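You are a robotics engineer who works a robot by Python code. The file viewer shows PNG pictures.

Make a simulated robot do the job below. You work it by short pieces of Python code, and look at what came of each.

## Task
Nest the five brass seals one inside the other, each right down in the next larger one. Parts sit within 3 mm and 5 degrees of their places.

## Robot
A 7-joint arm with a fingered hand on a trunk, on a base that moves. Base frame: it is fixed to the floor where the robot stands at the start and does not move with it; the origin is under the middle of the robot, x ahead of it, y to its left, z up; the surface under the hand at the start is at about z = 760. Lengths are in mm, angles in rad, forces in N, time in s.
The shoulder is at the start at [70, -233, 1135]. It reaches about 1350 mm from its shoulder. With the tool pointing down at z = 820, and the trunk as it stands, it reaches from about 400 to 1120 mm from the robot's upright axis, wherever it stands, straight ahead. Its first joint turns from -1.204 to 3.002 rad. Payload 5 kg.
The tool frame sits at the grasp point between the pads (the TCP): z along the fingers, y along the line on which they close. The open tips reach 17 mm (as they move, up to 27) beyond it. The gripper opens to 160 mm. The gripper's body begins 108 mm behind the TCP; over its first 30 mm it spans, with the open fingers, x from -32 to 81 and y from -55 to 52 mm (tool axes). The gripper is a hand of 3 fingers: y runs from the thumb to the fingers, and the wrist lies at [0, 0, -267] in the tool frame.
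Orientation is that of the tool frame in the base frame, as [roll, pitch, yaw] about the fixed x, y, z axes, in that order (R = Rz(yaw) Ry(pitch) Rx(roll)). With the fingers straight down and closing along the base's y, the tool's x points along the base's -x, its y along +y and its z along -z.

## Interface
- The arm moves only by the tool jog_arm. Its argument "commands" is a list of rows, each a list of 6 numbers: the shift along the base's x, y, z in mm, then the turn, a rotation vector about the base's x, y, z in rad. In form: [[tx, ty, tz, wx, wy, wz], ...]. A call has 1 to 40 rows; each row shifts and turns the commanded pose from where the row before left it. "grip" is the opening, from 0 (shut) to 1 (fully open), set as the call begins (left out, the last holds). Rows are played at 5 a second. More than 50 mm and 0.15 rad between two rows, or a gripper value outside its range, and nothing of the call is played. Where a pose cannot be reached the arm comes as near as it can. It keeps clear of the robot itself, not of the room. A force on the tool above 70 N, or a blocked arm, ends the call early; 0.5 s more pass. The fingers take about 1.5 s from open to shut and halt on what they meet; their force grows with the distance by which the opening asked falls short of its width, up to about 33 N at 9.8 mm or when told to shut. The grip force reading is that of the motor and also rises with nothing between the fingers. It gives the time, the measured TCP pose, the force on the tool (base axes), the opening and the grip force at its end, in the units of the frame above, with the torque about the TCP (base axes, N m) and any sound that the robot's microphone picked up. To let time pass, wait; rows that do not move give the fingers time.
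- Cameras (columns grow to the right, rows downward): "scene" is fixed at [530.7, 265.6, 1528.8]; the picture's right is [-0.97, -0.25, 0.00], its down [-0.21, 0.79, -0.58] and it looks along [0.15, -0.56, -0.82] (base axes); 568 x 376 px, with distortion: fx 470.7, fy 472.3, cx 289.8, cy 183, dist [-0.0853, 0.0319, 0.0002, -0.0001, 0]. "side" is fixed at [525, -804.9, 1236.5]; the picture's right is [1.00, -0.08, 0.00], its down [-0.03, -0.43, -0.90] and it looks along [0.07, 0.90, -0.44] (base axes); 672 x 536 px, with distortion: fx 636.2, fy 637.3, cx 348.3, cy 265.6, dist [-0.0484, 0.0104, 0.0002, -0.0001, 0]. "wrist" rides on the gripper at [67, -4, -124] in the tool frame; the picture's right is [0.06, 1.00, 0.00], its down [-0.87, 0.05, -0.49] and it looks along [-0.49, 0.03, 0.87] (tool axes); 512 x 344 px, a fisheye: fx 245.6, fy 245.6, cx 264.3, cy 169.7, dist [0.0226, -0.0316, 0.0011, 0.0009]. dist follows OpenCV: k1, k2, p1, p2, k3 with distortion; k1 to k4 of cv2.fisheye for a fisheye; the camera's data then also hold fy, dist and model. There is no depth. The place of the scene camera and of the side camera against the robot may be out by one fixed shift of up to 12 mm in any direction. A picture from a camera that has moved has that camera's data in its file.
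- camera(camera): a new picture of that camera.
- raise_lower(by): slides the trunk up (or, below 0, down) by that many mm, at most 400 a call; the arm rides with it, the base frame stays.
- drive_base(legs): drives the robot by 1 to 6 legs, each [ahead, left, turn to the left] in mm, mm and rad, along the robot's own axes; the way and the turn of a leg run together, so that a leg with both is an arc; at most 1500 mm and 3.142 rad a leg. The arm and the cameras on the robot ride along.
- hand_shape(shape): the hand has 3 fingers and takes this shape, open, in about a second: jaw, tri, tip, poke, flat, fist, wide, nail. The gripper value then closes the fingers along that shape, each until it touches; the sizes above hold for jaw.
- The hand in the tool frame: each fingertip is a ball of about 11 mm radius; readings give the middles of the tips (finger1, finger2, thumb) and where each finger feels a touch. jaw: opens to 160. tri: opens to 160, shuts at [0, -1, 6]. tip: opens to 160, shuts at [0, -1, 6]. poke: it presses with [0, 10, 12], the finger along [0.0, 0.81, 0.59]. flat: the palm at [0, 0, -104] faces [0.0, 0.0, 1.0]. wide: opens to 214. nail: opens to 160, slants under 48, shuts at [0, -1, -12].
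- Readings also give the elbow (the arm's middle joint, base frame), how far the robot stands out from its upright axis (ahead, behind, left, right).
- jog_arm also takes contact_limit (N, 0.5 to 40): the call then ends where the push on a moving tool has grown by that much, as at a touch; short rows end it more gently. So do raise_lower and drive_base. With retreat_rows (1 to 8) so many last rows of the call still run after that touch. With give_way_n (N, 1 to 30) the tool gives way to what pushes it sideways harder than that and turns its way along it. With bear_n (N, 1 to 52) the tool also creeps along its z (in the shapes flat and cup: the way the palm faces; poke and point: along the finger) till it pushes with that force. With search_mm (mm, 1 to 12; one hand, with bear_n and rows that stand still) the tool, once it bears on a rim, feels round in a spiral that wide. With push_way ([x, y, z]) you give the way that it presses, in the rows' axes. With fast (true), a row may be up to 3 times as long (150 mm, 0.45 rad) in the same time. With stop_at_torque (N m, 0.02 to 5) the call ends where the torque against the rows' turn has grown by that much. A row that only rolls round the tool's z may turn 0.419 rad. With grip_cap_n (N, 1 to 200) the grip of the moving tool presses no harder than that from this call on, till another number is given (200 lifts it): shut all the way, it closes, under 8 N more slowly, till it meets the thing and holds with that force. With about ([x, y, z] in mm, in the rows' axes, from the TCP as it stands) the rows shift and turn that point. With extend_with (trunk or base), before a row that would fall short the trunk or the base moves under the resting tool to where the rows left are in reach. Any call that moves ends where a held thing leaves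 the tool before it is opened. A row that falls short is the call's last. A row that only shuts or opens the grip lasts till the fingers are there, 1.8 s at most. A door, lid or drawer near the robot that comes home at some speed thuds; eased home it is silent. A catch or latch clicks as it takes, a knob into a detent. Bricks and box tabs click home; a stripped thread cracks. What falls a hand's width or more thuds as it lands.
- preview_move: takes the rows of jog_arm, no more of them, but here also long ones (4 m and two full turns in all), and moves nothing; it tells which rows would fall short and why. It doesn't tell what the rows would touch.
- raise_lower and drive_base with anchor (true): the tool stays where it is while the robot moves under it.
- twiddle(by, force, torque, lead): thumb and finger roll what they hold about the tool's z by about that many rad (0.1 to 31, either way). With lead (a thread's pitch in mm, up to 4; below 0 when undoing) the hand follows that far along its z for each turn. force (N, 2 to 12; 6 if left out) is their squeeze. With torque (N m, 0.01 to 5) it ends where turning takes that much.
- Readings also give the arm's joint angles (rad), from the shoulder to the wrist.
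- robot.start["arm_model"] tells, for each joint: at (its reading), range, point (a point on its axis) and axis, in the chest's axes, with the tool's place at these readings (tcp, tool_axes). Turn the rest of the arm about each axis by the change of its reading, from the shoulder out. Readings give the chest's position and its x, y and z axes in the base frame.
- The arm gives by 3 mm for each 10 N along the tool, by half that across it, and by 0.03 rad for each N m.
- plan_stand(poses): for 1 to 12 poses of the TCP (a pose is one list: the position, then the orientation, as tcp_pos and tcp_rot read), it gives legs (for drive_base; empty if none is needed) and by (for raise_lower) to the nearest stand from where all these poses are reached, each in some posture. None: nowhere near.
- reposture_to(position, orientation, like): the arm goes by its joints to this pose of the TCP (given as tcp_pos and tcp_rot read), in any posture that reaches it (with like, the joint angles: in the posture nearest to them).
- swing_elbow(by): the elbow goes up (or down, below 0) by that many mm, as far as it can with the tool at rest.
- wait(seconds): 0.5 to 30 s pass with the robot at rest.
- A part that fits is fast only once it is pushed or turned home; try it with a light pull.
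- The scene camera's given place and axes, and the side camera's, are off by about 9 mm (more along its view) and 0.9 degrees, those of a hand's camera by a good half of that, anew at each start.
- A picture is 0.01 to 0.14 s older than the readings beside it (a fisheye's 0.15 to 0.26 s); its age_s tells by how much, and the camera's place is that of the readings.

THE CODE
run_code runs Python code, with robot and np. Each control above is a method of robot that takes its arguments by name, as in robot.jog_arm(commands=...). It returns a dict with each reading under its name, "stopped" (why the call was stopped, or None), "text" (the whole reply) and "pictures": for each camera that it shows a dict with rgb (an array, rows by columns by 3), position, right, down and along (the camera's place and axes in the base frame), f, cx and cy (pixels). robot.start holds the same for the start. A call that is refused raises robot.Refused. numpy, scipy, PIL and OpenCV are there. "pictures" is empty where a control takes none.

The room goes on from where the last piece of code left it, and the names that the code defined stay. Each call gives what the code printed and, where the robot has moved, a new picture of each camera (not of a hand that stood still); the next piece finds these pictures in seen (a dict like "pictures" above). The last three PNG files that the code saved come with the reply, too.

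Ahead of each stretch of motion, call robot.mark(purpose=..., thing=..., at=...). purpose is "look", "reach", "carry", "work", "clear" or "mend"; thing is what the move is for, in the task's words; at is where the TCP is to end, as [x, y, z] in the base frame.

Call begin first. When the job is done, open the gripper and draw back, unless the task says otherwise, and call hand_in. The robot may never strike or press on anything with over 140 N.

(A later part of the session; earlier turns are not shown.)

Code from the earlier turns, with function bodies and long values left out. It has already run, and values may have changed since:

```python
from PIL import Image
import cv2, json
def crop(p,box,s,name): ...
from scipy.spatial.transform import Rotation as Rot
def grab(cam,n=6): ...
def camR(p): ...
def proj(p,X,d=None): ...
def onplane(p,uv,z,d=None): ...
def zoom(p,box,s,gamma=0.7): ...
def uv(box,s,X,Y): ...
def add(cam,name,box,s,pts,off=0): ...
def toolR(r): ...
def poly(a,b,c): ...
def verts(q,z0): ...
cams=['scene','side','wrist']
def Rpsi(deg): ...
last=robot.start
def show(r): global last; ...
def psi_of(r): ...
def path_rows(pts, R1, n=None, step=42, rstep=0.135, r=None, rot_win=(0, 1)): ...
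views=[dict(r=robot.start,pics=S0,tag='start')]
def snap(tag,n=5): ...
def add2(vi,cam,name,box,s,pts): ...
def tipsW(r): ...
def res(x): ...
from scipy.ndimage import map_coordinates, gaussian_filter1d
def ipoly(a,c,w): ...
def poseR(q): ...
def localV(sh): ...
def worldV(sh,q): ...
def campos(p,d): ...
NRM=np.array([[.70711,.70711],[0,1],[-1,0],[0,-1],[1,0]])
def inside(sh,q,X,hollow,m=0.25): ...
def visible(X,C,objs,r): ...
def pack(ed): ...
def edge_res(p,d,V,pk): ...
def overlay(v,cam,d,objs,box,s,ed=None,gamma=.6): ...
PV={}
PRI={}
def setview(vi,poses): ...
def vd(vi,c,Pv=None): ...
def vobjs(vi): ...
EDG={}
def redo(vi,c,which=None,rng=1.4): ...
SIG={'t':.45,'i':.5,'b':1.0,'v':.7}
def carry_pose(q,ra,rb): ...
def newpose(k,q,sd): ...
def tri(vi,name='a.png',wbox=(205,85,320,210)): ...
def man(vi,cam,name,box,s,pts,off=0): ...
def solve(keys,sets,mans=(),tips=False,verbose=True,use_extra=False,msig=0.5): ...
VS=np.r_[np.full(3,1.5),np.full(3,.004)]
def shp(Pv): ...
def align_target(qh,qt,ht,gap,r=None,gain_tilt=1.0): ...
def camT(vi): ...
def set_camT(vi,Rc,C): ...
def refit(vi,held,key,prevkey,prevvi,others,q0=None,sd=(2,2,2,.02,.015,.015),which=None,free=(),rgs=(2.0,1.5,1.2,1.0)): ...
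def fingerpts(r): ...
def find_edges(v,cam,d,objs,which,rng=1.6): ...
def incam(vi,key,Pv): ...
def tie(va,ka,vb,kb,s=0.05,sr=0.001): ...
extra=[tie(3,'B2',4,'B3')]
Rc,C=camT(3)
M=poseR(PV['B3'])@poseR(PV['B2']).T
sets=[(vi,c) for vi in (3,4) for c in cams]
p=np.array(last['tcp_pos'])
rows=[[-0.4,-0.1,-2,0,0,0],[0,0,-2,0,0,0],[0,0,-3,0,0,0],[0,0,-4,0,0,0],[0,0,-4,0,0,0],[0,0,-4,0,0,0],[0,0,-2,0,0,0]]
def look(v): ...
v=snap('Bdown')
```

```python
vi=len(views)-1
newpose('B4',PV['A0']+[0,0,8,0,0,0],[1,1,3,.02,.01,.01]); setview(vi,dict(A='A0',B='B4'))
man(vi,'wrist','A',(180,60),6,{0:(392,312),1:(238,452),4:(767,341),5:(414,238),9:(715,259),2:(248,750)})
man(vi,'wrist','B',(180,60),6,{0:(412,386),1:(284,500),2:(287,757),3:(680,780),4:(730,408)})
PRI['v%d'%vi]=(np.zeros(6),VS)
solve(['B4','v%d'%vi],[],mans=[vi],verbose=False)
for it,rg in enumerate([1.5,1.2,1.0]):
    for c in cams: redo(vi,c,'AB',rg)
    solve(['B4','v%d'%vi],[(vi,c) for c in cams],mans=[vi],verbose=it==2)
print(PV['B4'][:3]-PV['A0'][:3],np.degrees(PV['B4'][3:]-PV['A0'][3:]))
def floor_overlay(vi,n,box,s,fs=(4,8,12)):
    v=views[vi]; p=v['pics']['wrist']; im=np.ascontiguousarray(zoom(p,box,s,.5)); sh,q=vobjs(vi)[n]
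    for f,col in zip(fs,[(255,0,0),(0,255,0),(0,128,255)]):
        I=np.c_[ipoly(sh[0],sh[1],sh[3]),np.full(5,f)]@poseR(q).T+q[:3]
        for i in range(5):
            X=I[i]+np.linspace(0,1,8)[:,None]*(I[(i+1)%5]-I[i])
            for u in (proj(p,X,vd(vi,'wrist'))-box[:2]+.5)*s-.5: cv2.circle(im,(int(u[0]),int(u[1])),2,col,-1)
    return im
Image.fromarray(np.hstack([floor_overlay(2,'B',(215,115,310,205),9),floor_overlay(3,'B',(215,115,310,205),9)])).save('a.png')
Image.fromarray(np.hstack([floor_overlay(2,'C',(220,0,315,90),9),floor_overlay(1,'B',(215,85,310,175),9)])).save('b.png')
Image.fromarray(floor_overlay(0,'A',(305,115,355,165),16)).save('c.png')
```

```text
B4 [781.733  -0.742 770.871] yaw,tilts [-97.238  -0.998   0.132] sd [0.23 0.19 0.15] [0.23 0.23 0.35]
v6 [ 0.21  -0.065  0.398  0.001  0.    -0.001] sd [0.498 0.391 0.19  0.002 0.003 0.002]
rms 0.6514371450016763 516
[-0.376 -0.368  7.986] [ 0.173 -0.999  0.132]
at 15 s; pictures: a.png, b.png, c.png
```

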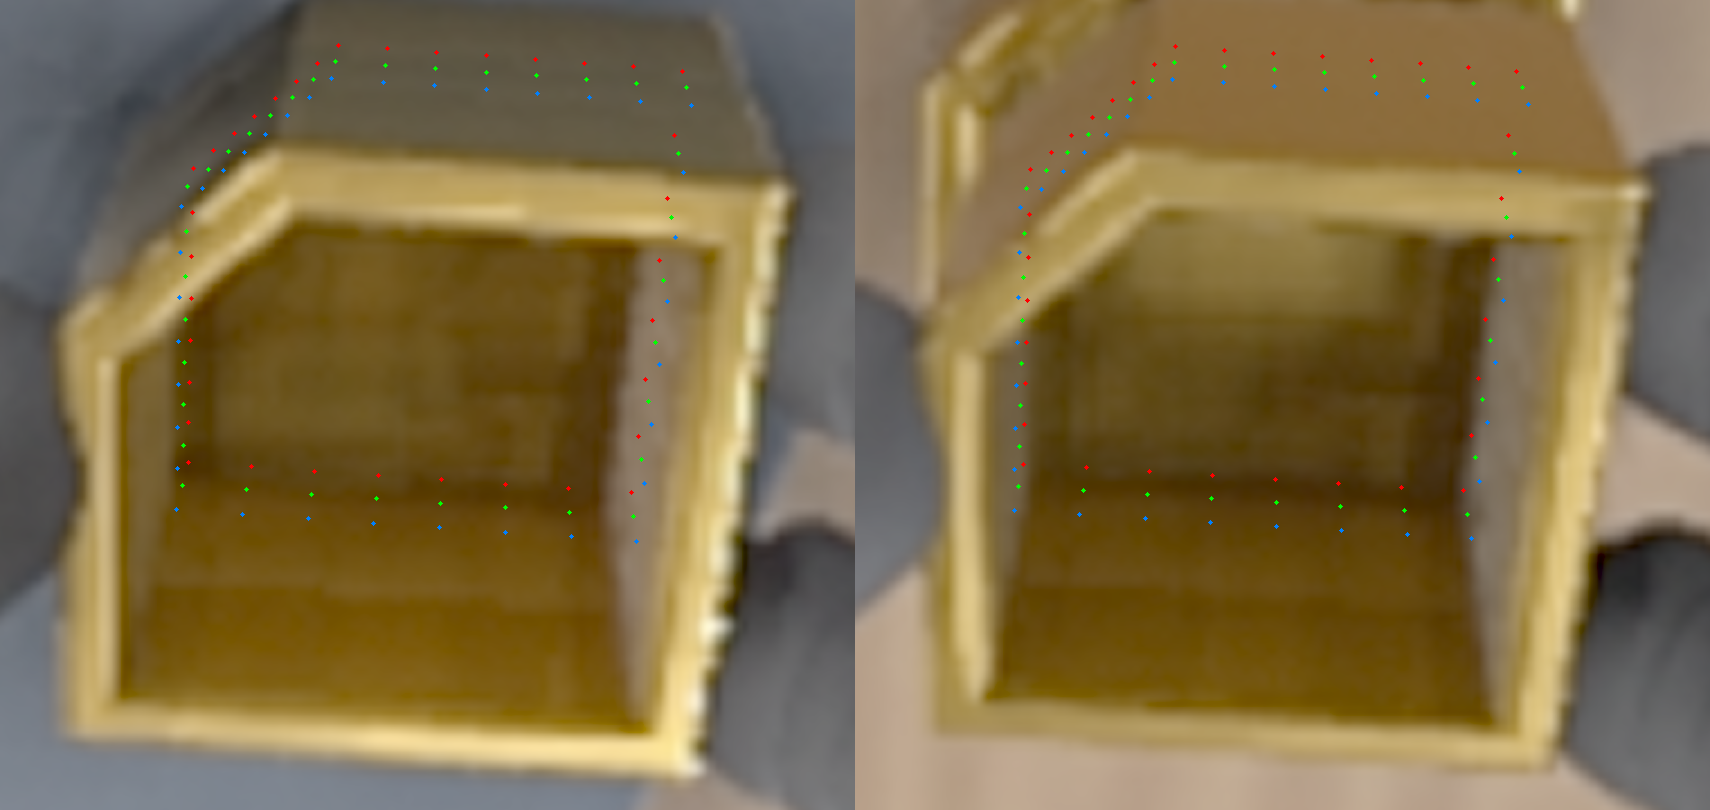

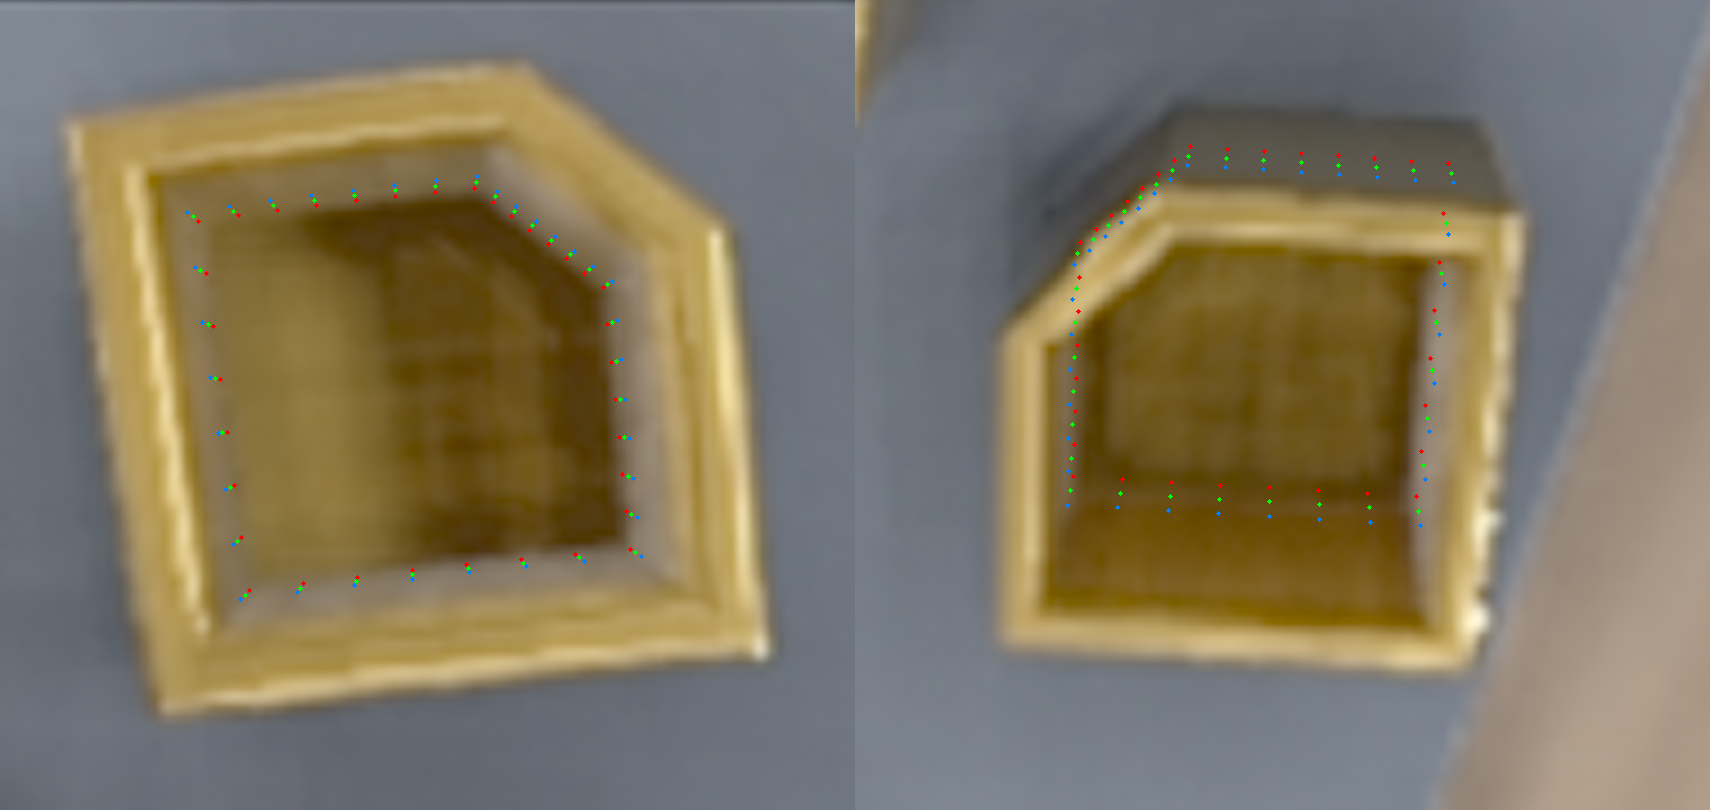

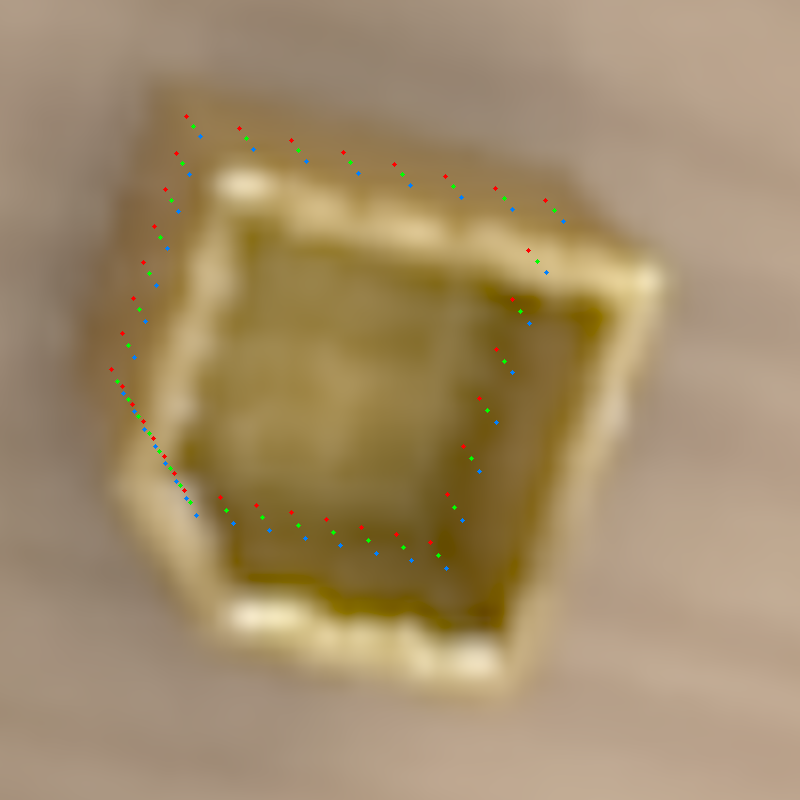

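```python
tgt=[667.7,-349.4,850]
robot.mark(purpose="reach",thing="third brass seal",at=tgt)
rows=path_rows([[784,2,900],[740,-130,890],[667.7,-349.4,900],tgt],Rpsi(15.5),step=45,rot_win=(0.1,0.92))
print(np.cumsum(np.array(rows)[:,:3],0)+last['tcp_pos'])
show(robot.jog_arm(commands=rows))
v=snap('aboveC')
Image.fromarray(zoom(v['pics']['wrist'],(150,20,420,240),5)).save('a.png')
Image.fromarray(np.hstack([zoom(v['pics']['side'],(435,250,535,340),8,0.6),zoom(v['pics']['scene'],(125,225,225,315),8,0.6)])).save('b.png')
```

```text
[[ 783.219   -0.423  836.611]
 [ 779.495  -11.593  854.463]
 [ 772.357  -33.053  868.443]
 [ 762.99   -61.259  877.672]
 [ 752.224  -93.717  883.489]
 [ 740.584 -128.844  886.865]
 [ 728.517 -165.294  888.358]
 [ 716.448 -201.775  888.278]
 [ 704.793 -237.03   886.767]
 [ 693.948 -269.859  883.836]
 [ 684.282 -299.134  879.345]
 [ 676.161 -323.742  872.901]
 [ 670.109 -342.091  863.449]
 [ 667.7   -349.4    850.   ]]
t: 18.1
tcp_pos: [666.6, -350.0, 848.5]
tcp_rot: [3.137, -0.001, -2.876]
wrist_force: [-0.4, 0.0, -0.6]
ft_torque: [0.04, -0.02, -0.03]
gripper_width: 55.6
grasp_force: 0.1
shape: jaw
fingertips: [[15.3, 38.5, 6.4], [-15.0, 38.5, 6.0], [-0.5, -39.6, 5.9]]
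joint angles: [2.119, 0.929, -2.138, 2.049, -1.321, 0.227, 0.794]
joints allow a turn about the tool's z of: [2.094, -3.84]
robot x, y, heading: [2.2, -0.2, 0.004]
chest position: [3.7, -5.0, 1133.2]
psi 15.22 z axis [-0.002  0.004 -1.   ]
at 18 s; pictures: scene, wrist, side, a.png, b.png
```

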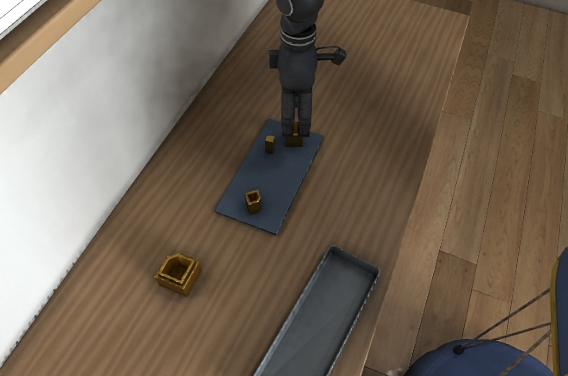

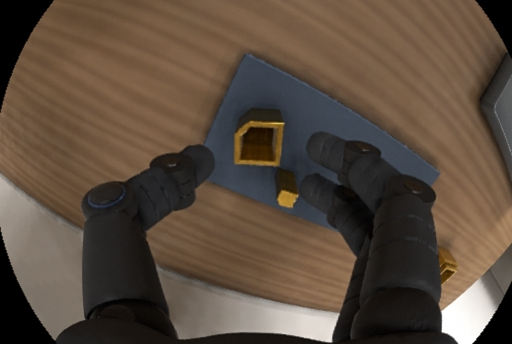

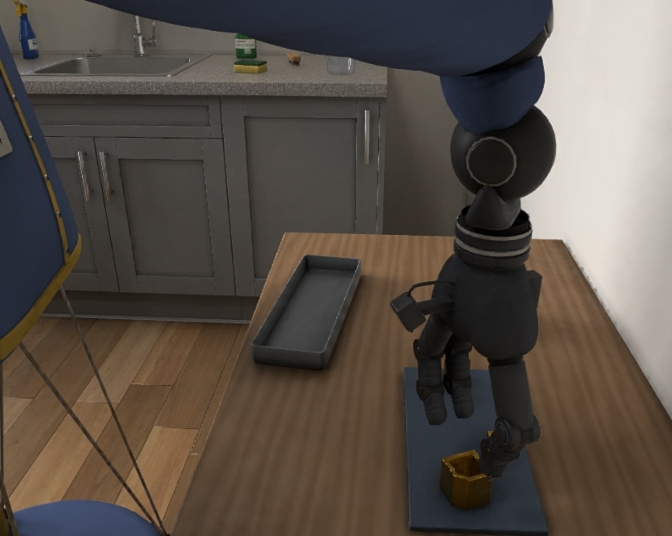

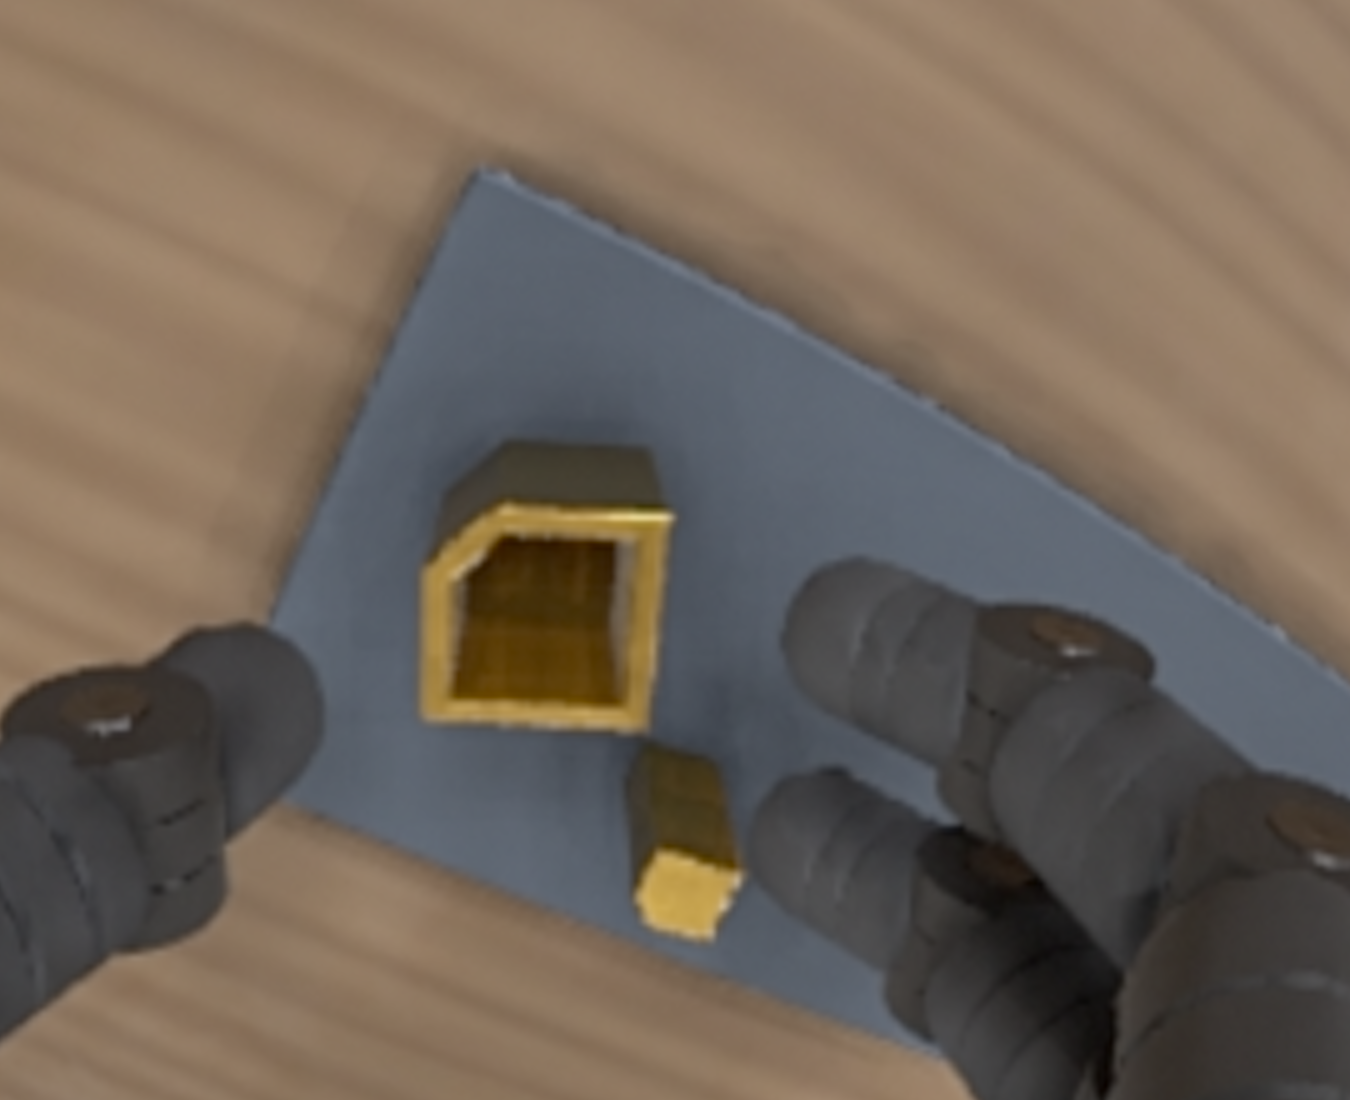

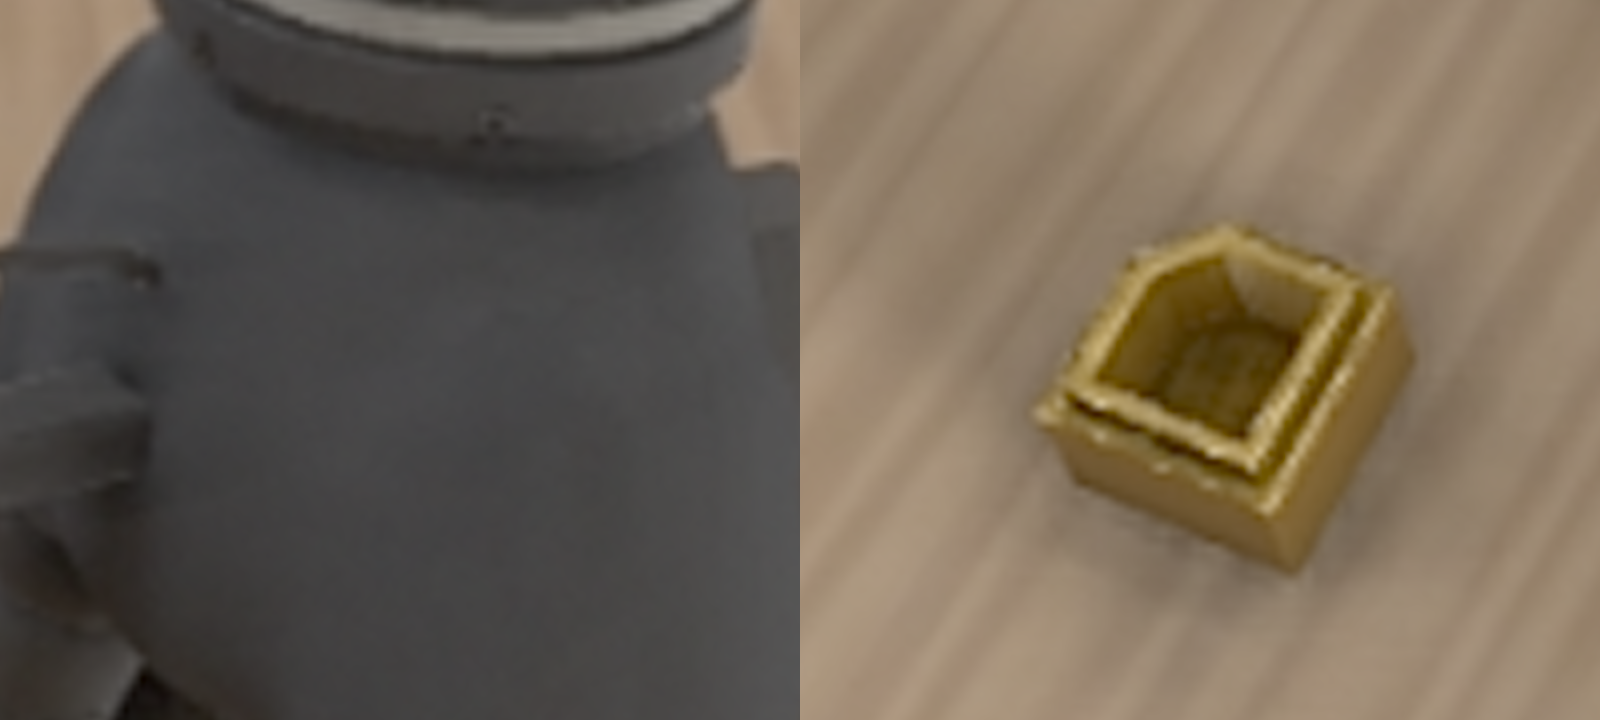

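```python
vi=len(views)-1
setview(vi,dict(C='C0',E='E0')); PRI['v%d'%vi]=(np.zeros(6),VS)
man(vi,'wrist','C',(150,20),5,{0:(497,502),1:(421,567),2:(420,722),3:(647,733),4:(675,509),5:(508,439),9:(651,447)})
man(vi,'wrist','E',(150,20),5,{4:(666,849),3:(743,871),2:(712,941),9:(643,738)})
solve(['v%d'%vi],[],mans=[vi],verbose=False)
for rg in(1.3,1.0):
    redo(vi,'wrist','CE',rg); solve(['v%d'%vi],[(vi,'wrist')],mans=[vi],verbose=rg==1.0)
MP=np.mean([toolR(v['r']).T@(v['pics']['wrist']['position']-np.array(v['r']['tcp_pos'])) for v in views],0)
MR=Rot.from_matrix([camR(v['pics']['wrist'])@toolR(v['r']) for v in views]).mean().as_matrix()
print(MP)
def tool_from_cam(vi):
    d=PV['cam_wrist']; Rm=Rot.from_rotvec(d[3:]).as_matrix()@MR; pm=MP+MR.T@d[:3]
    Rc,C=camT(vi); Rt=Rc.T@Rm
    return C-Rt@pm,Rt
def intool(vi,key):
    p,R=tool_from_cam(vi); q=PV[key]; Ro=R.T@poseR(q)
    return R.T@(q[:3]-p), R.T@(q[:3]+poseR(q)@[0,0,38]-p), np.degrees(np.arctan2(Ro[1,0],Ro[0,0]))
for k in (1,2,3,4,6,7):
    p,R=tool_from_cam(k); print(k,p,p-views[k]['r']['tcp_pos'],np.degrees(Rot.from_matrix(R@toolR(views[k]['r']).T).as_rotvec()))
print(intool(2,'B1'),intool(3,'B2'),intool(vi,'C0'))
# fingertip check
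p,R=tool_from_cam(vi); T=np.array(last['fingertips'])@R.T+p
im=overlay(views[vi],'wrist',vd(vi,'wrist'),vobjs(vi),(170,90,370,230),7,EDG[vi,'wrist'][0])
Rc,C=camT(vi)
for t in T:
    d=(t-C)/np.linalg.norm(t-C); a=np.cross(d,[1,0,0]); a/=np.linalg.norm(a); b=np.cross(d,a)
    X=[t+11*(np.cos(h)*a+np.sin(h)*b) for h in np.linspace(0,6.28,50)]
    for u in (proj(views[vi]['pics']['wrist'],X,vd(vi,'wrist'))-[170,90]+.5)*7-.5: cv2.circle(im,(int(u[0]),int(u[1])),1,(0,255,0),-1)
Image.fromarray(im).save('a.png')
```

```text
v7 [ 0.241 -0.364 -0.258  0.002 -0.003 -0.002] sd [0.512 0.5   0.307 0.003 0.003 0.002]
rms 0.6046485111106472 215
[  66.656   -4.798 -124.429]
1 [ 660.272 -277.147  869.548] [ 0.172  0.553 -0.852] [ 0.036 -0.039 -0.022]
2 [ 660.647 -276.031  808.532] [-0.153  0.669  0.432] [ 0.025 -0.039 -0.061]
3 [779.606  -1.92  852.66 ] [-0.194 -1.32   0.86 ] [-0.403  0.155  0.154]
4 [782.989   0.706 842.108] [-1.311 -0.794  1.108] [0.137 0.432 0.174]
6 [783.463   1.316 820.142] [-0.537 -0.584 -0.658] [-0.023  0.086  0.082]
7 [ 666.813 -348.445  849.215] [0.213 1.555 0.715] [ 0.369 -0.177 -0.087]
(array([ 1.568,  1.5  , 37.278]), array([ 1.133,  0.84 , -0.713]), np.float64(-0.23664695805377858)) (array([ 0.961, -0.181, 38.287]), array([0.863, 0.419, 0.292]), np.float64(0.3149227492481889)) (array([-0.284, -1.974, 77.934]), array([-0.424, -1.594, 39.936]), np.float64(-0.3055191383325827))
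at 18 s; pictures: a.png
```

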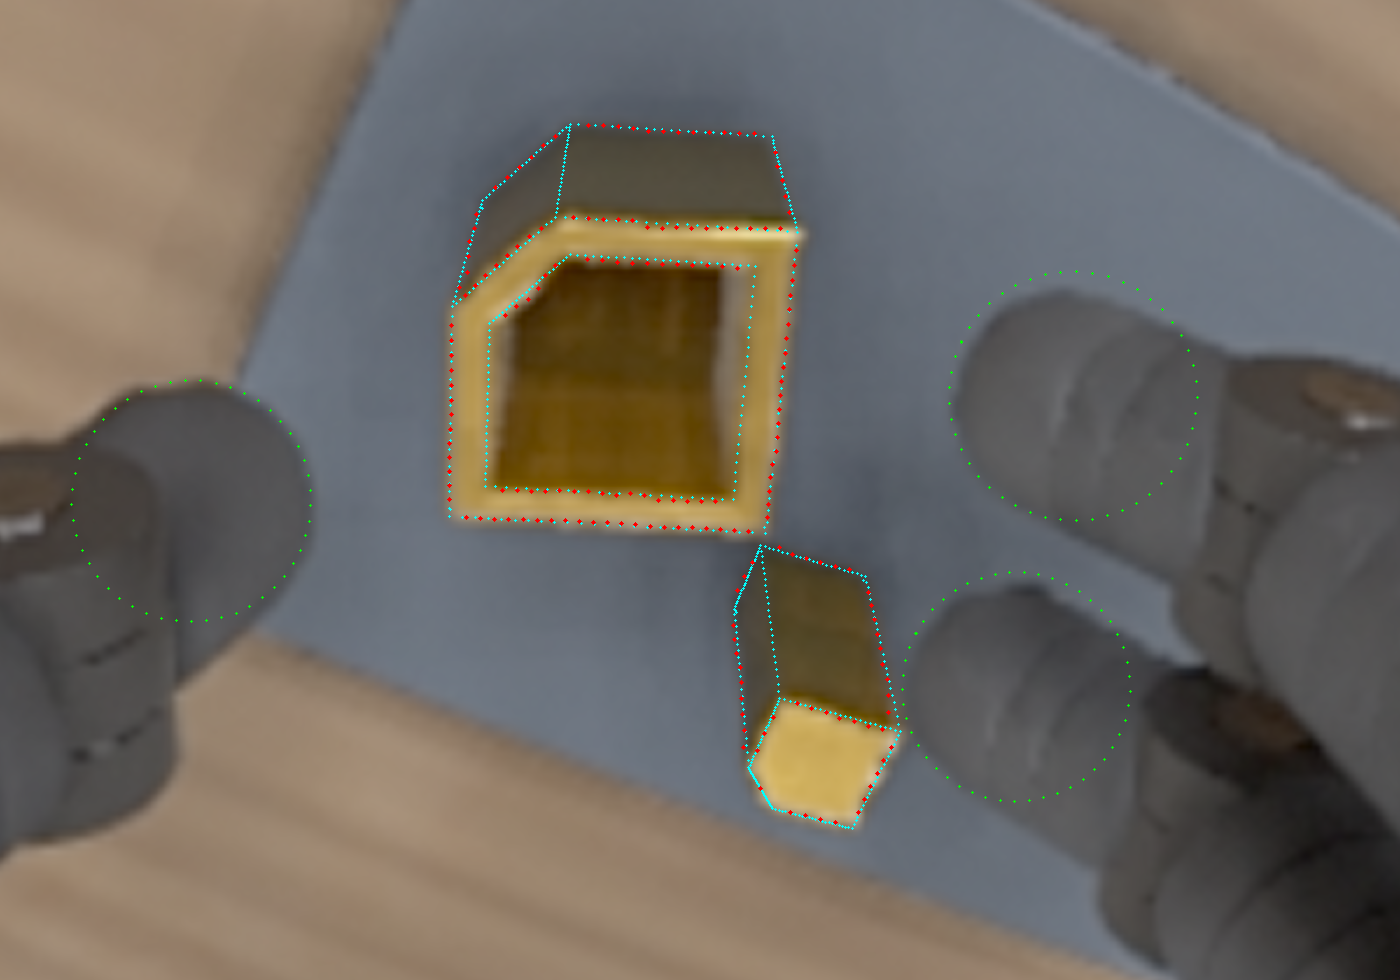

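```python
def grasp_target(vi,key,psi,off=(0,0.4,0.0)):
    p,R=tool_from_cam(vi); q=PV[key]; Rg=Rpsi(psi)
    pg=q[:3]+[0,0,38]-Rg@np.array(off)
    return np.array(last['tcp_pos'])+pg-p, Rg@R.T@toolR(last)
p1,R1=grasp_target(vi,'C0',np.degrees(PV['C0'][3])+180,off=(0,0.4,-0.3))
print(p1,np.degrees(Rot.from_matrix(R1@toolR(last).T).as_rotvec()))
robot.mark(purpose="reach",thing="third brass seal",at=list(p1))
show(robot.jog_arm(commands=path_rows([p1+[0,0,20],p1],R1,step=16)))
if last['stopped'] is None:
    show(robot.jog_arm(commands=[[0]*6],grip=0.0,grip_cap_n=18))
v=snap('gripC')
Image.fromarray(zoom(v['pics']['wrist'],(170,70,370,250),6)).save('a.png')
```

```text
[ 667.568 -351.39   808.252] [-0.608  0.051  0.307]
t: 19.4
tcp_pos: [667.4, -351.8, 808.6]
tcp_rot: [-3.139, -0.003, -2.867]
wrist_force: [-0.5, -0.1, -0.6]
ft_torque: [-0.03, 0.0, 0.03]
gripper_width: 55.6
grasp_force: 0.0
shape: jaw
fingertips: [[15.3, 38.5, 6.4], [-15.0, 38.5, 6.0], [-0.5, -39.6, 5.9]]
joint angles: [2.058, 0.923, -2.162, 2.042, -1.276, 0.162, 0.784]
joints allow a turn about the tool's z of: [2.094, -3.84]
robot x, y, heading: [2.2, -0.2, 0.004]
chest position: [3.6, -5.5, 1136.2]
psi 15.73 z axis [-0.002 -0.003 -1.   ]
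t: 21.2
tcp_pos: [667.0, -351.9, 808.6]
tcp_rot: [-3.139, -0.001, -2.867]
wrist_force: [0.6, -0.3, 0.4]
mean force: [-0.13, 0.06, 0.06]
ft_torque: [0.05, 0.01, 0.04]
gripper_width: 31.7
grasp_force: 17.7
shape: jaw
fingertips: [[14.8, 27.5, 6.3], [-14.4, 25.5, 6.4], [-0.5, -26.6, 3.6]]
touch: [[14.7, 18.4, 6.3], [-14.5, 17.9, 6.5], [-0.5, -17.6, 4.1]]
joint angles: [2.059, 0.925, -2.162, 2.044, -1.276, 0.162, 0.785]
joints allow a turn about the tool's z of: [2.094, -3.84]
robot x, y, heading: [2.2, -0.2, 0.004]
chest position: [3.7, -5.6, 1136.2]
psi 15.73 z axis [-0.    -0.003 -1.   ]
at 21 s; pictures: scene, wrist, side, a.png
```

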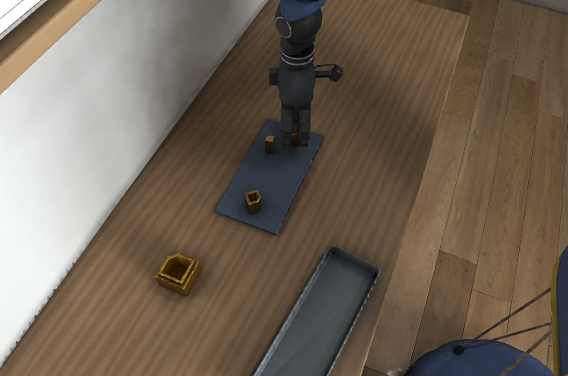

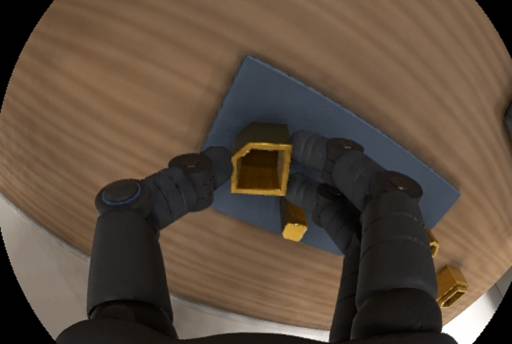

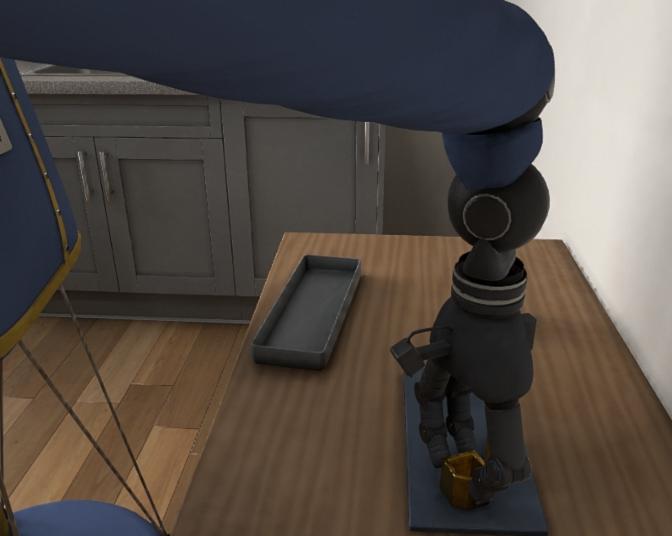

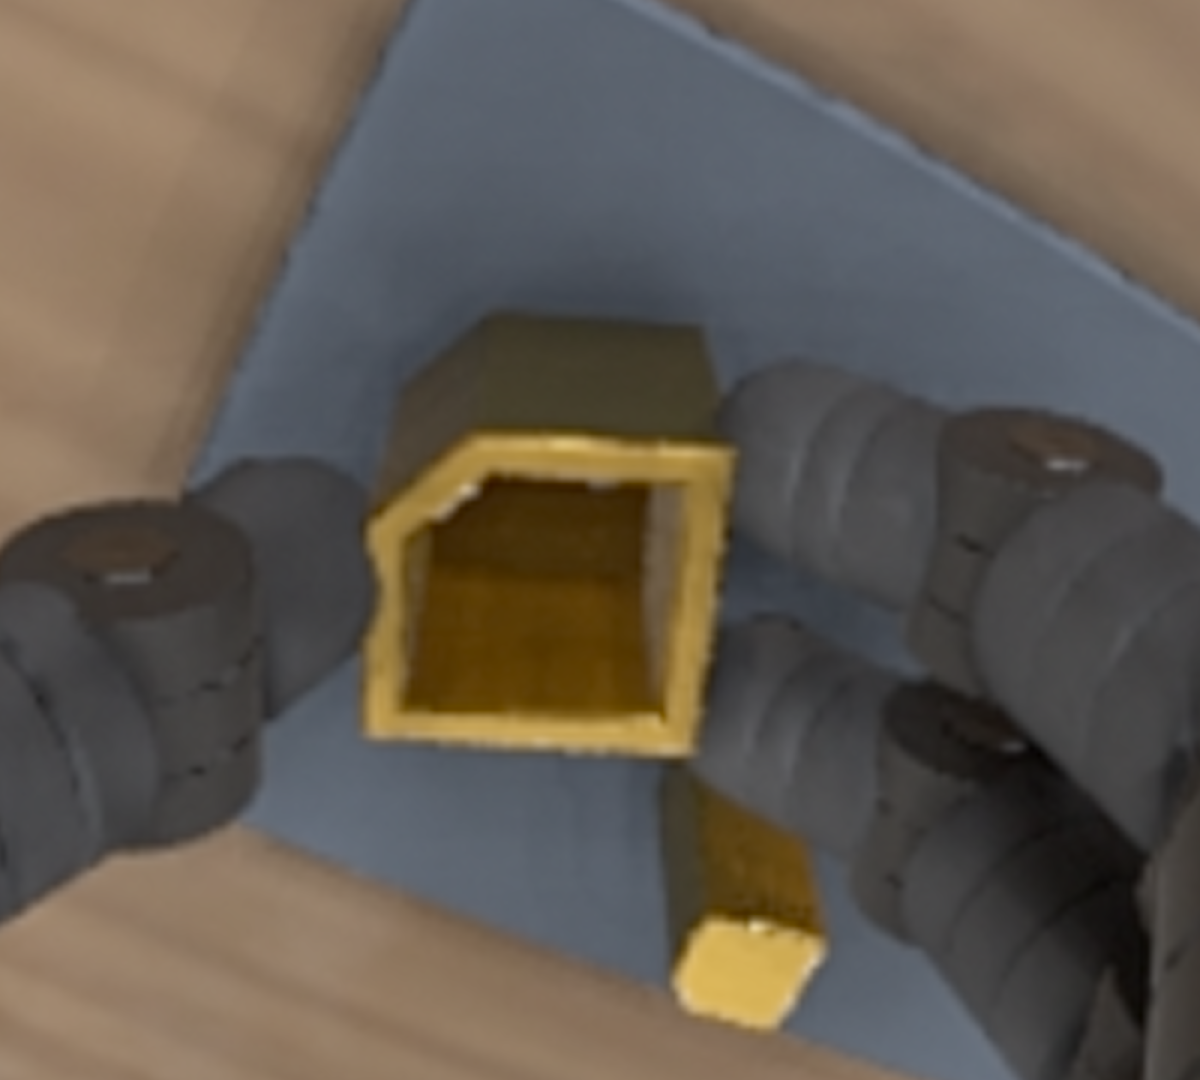

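```python
vg=len(views)-1
tgt=[782.6,0.0,854.5]
robot.mark(purpose="carry",thing="third brass seal",at=tgt)
rows=path_rows([[667,-352,950],[690,-280,900],[782.6,0,920],tgt],Rpsi(82.8),step=38,rot_win=(0.12,0.9))
print(np.cumsum(np.array(rows)[:,:3],0)+last['tcp_pos'])
show(robot.jog_arm(commands=rows))
v=snap('CoverB'); look(v)
```

```text
[[ 667.114 -351.555  823.647]
 [ 667.753 -349.582  843.25 ]
 [ 669.879 -343.017  866.287]
 [ 675.289 -326.373  887.884]
 [ 684.085 -299.411  901.054]
 [ 694.513 -267.541  906.989]
 [ 705.684 -233.472  908.922]
 [ 717.179 -198.471  908.538]
 [ 728.673 -163.517  906.63 ]
 [ 739.863 -129.528  903.561]
 [ 750.455  -97.384  899.452]
 [ 760.167  -67.932  894.247]
 [ 768.724  -42.005  887.714]
 [ 775.808  -20.552  879.339]
 [ 780.849   -5.298  868.109]
 [ 782.6     -0.     854.5  ]]
t: 24.2
tcp_pos: [752.5, -88.5, 897.7]
tcp_rot: [-3.138, -0.008, -1.915]
wrist_force: [-0.2, -0.7, -2.6]
ft_torque: [-0.02, 0.01, 0.01]
gripper_width: 31.7
grasp_force: 17.9
shape: jaw
fingertips: [[15.6, 26.2, 5.9], [-14.4, 25.5, 6.4], [-0.5, -26.6, 3.6]]
touch: [[14.8, 19.0, 5.5], [-15.4, 18.6, 6.3], [-0.3, -18.3, 3.9]]
joint angles: [2.107, 0.426, -2.084, 1.824, -1.196, 0.394, 0.12]
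joints allow a turn about the tool's z of: [2.793, -3.316]
the forearm leant on something, up to 19 N
robot x, y, heading: [2.1, -0.2, 0.004]
chest position: [4.3, -3.1, 1133.2]
stops so far: 1
stopped in row 13: the arm was blocked; the commanded pose is now the measured one
psi 70.28 z axis [ 0.001 -0.009 -1.   ]
at 24 s; pictures: scene, wrist, side, a.png, b.png
```

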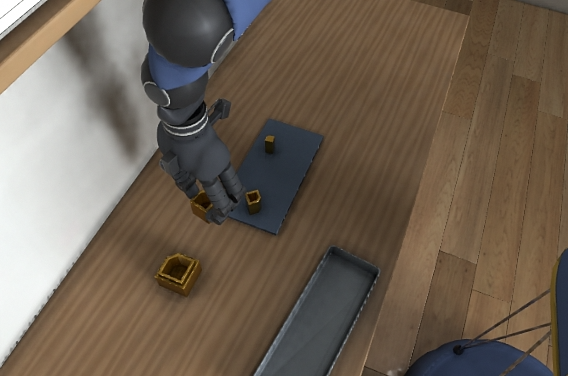

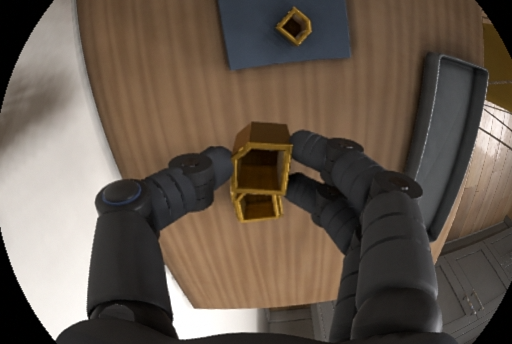

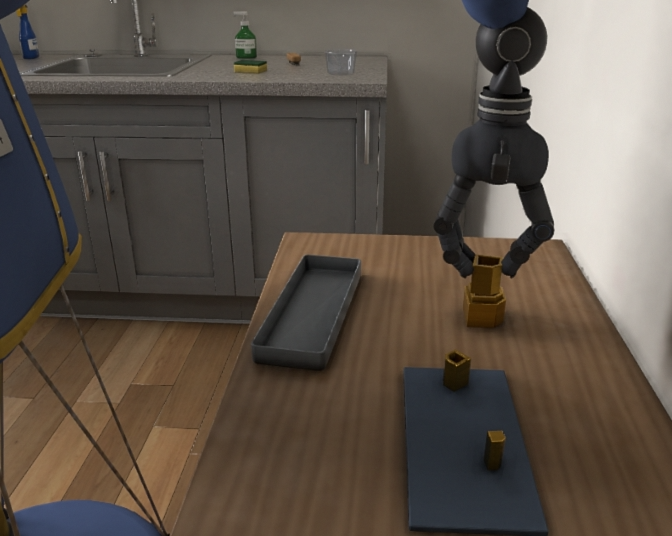

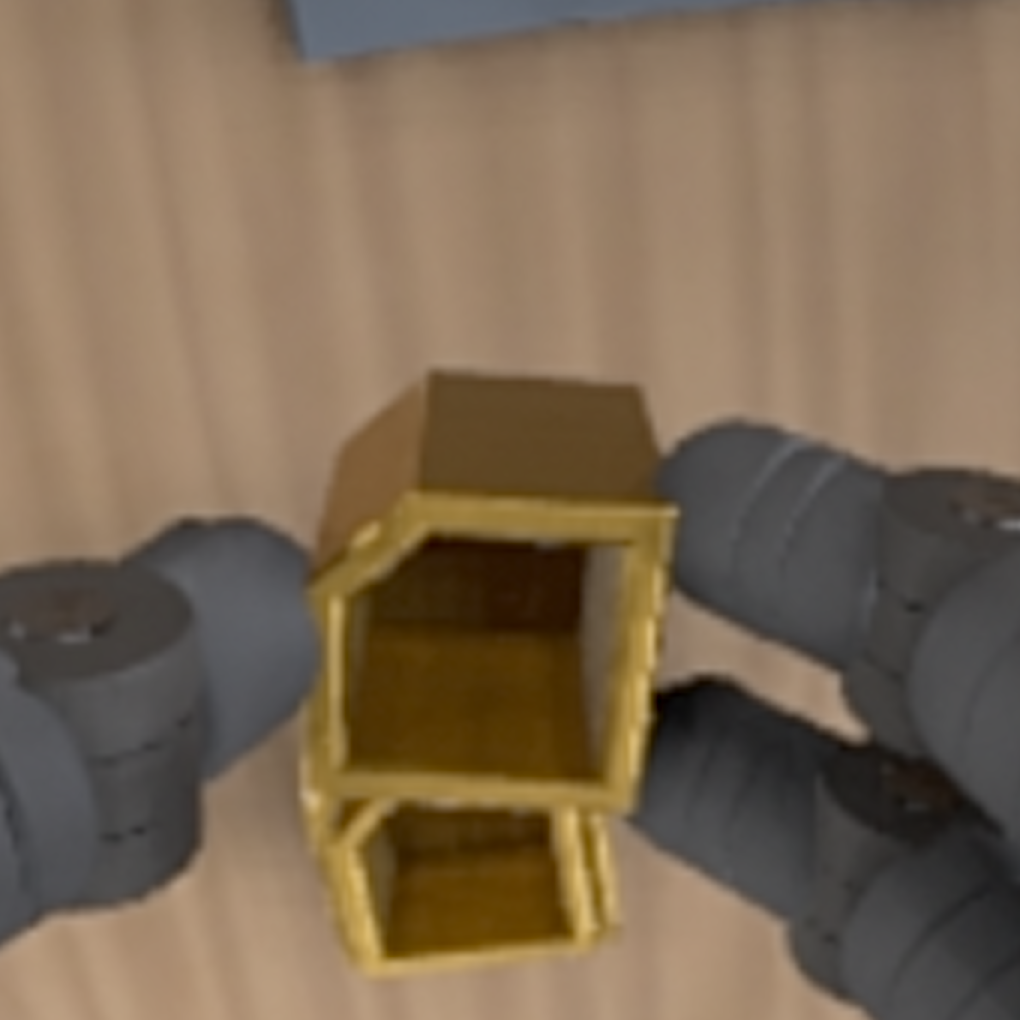

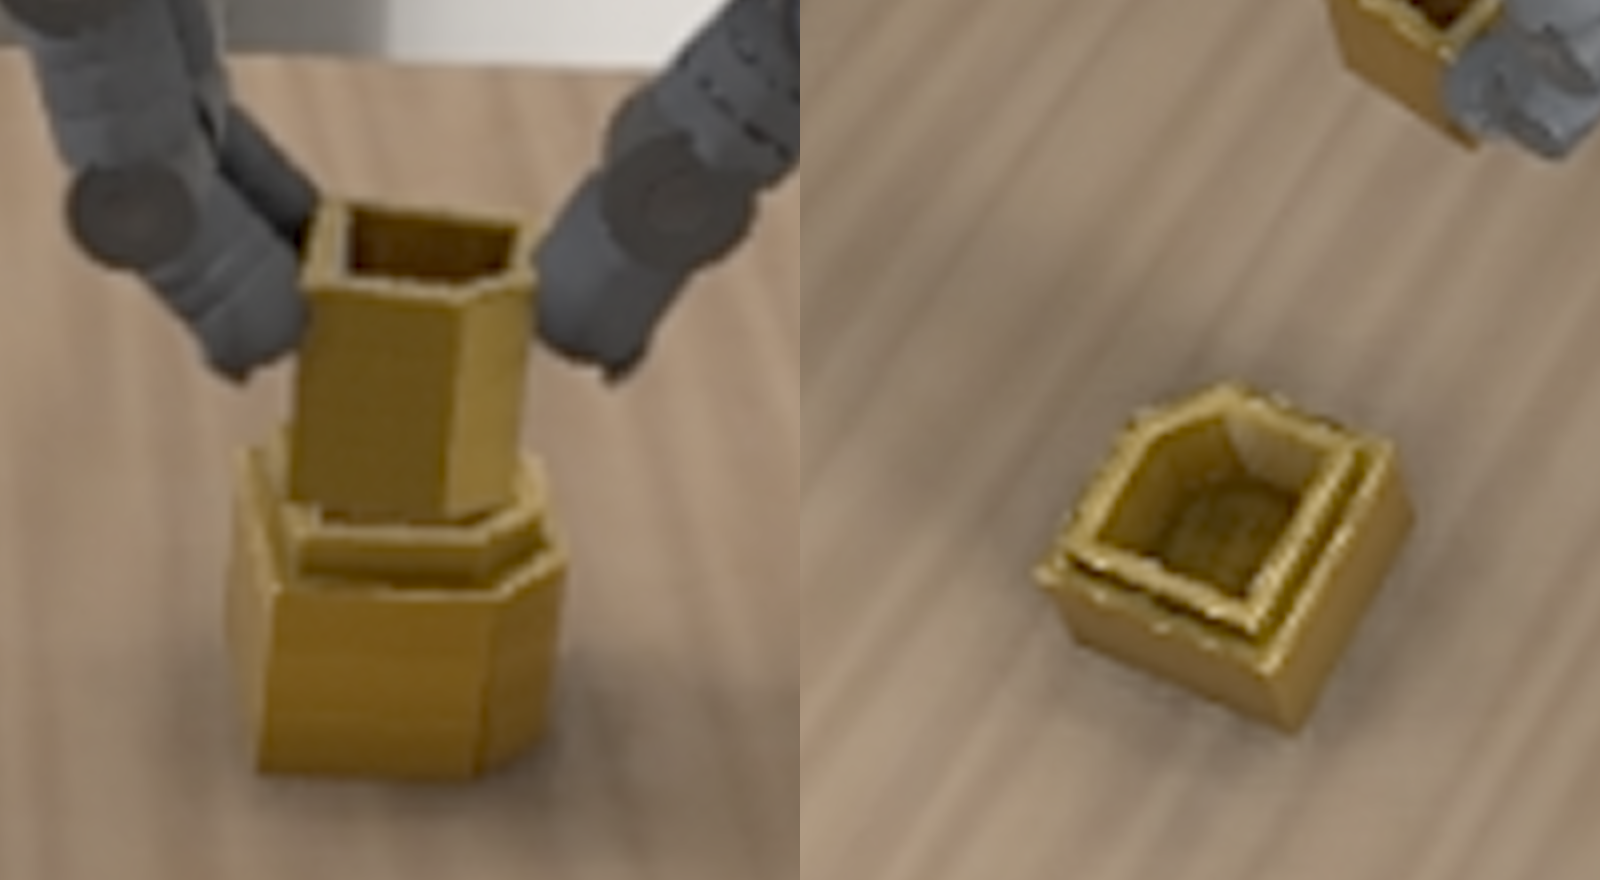

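```python
print(last['text'])
for v in views: print(v['tag'],v['r']['elbow'],v['r']['tcp_pos'],v['r']['joint angles'],v['r']['stands out'])
AM=robot.start['arm_model']
def fk(r,q=None):
    q=np.array(q if q is not None else r['joint angles']); pts=np.array(AM['point']+[AM['tcp']],float); ax=np.array(AM['axis'],float)
    for i in range(7):
        R=Rot.from_rotvec(ax[i]*(q[i]-AM['at'][i])).as_matrix()
        pts[i+1:]=(pts[i+1:]-pts[i])@R.T+pts[i]; ax[i+1:]=ax[i+1:]@R.T
    return pts@np.array(r['chest axes'])+r['chest position']
print(fk(last)); print(fk(views[3]['r']))
v=views[-1]
Image.fromarray(zoom(v['pics']['scene'],(0,0,568,376),3,.7)).save('a.png')
Image.fromarray(zoom(v['pics']['side'],(0,0,672,536),2,.6)).save('b.png')
Image.fromarray(zoom(v['pics']['wrist'],(0,0,512,344),3,.7)).save('c.png')
```

```text
t: 24.2
tcp_pos: [752.5, -88.5, 897.7]
tcp_rot: [-3.138, -0.008, -1.915]
wrist_force: [-0.2, -0.7, -2.6]
ft_torque: [-0.02, 0.01, 0.01]
gripper_width: 31.7
grasp_force: 17.9
shape: jaw
fingertips: [[15.6, 26.2, 5.9], [-14.4, 25.5, 6.4], [-0.5, -26.6, 3.6]]
touch: [[14.8, 19.0, 5.5], [-15.4, 18.6, 6.3], [-0.3, -18.3, 3.9]]
joint angles: [2.107, 0.426, -2.084, 1.824, -1.196, 0.394, 0.12]
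elbow: [531.6, -435.4, 1389.9]
joints allow a turn about the tool's z of: [2.793, -3.316]
the forearm leant on something, up to 19 N
trunk travel left (down, up): [-524.0, 416.0]
robot x, y, heading: [2.1, -0.2, 0.004]
stands out: [832.0, 280.0, 280.0, 531.0]
chest position: [4.3, -3.1, 1133.2]
chest axes: [[1.0, 0.0002, -0.004], [-0.0002, 1.0, 0.0031], [0.004, -0.0031, 1.0]]
stops so far: 1
stopped in row 13: the arm was blocked; the commanded pose is now the measured one
start [454.4, -494.9, 1451.8] [690.7, -131.0, 1083.5] [2.283, 0.548, -1.895, 1.881, -1.461, 0.586, 1.265] [753.0, 280.0, 280.0, 589.0]
aboveB [420.8, -607.0, 1366.6] [660.1, -277.7, 870.4] [2.215, 0.782, -2.231, 2.096, -1.197, 0.297, -0.421] [749.0, 280.0, 280.0, 710.0]
gripB [440.3, -607.9, 1330.2] [660.8, -276.7, 808.1] [2.117, 0.78, -2.244, 2.098, -1.152, 0.187, -0.422] [744.0, 280.0, 280.0, 710.0]
BoverA [575.6, -352.1, 1356.7] [779.8, -0.6, 851.8] [2.014, 0.274, -2.066, 1.689, -1.162, 0.377, -0.056] [865.0, 280.0, 280.0, 445.0]
B3mm [577.3, -350.5, 1349.6] [784.3, 1.5, 841.0] [2.0, 0.269, -2.07, 1.679, -1.155, 0.367, -0.059] [868.0, 280.0, 280.0, 442.0]
Bin [582.1, -349.0, 1336.1] [782.5, 2.3, 820.1] [1.979, 0.265, -2.084, 1.679, -1.14, 0.346, -0.054] [868.0, 280.0, 280.0, 441.0]
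Bdown [582.1, -349.0, 1336.1] [784.0, 1.9, 820.8] [1.979, 0.265, -2.084, 1.677, -1.138, 0.347, -0.056] [873.0, 280.0, 280.0, 441.0]
aboveC [389.6, -665.0, 1305.8] [666.6, -350.0, 848.5] [2.119, 0.929, -2.138, 2.049, -1.321, 0.227, 0.794] [725.0, 280.0, 280.0, 766.0]
gripC [400.9, -666.2, 1288.4] [667.0, -351.9, 808.6] [2.059, 0.925, -2.162, 2.044, -1.276, 0.162, 0.785] [726.0, 280.0, 280.0, 766.0]
CoverB [531.6, -435.4, 1389.9] [752.5, -88.5, 897.7] [2.107, 0.426, -2.084, 1.824, -1.196, 0.394, 0.12] [832.0, 280.0, 280.0, 531.0]
[[  69.534 -144.591 1133.801]
 [  69.554 -232.492 1133.828]
 [ 201.441 -302.058 1212.198]
 [ 530.355 -434.491 1386.233]
 [ 711.004  -72.319 1253.712]
 [ 746.716  -81.506 1166.921]
 [ 746.982  -82.171 1111.923]
 [ 748.099  -84.805  900.229]]
[[  72.221 -143.697 1136.108]
 [  72.234 -231.597 1136.197]
 [ 218.84  -277.1   1205.567]
 [ 576.767 -351.352 1355.191]
 [ 743.828   12.564 1210.21 ]
 [ 778.057    5.6   1122.618]
 [ 778.118    5.271 1067.615]
 [ 778.446    3.941  855.906]]
at 24 s; pictures: a.png, b.png, c.png
```

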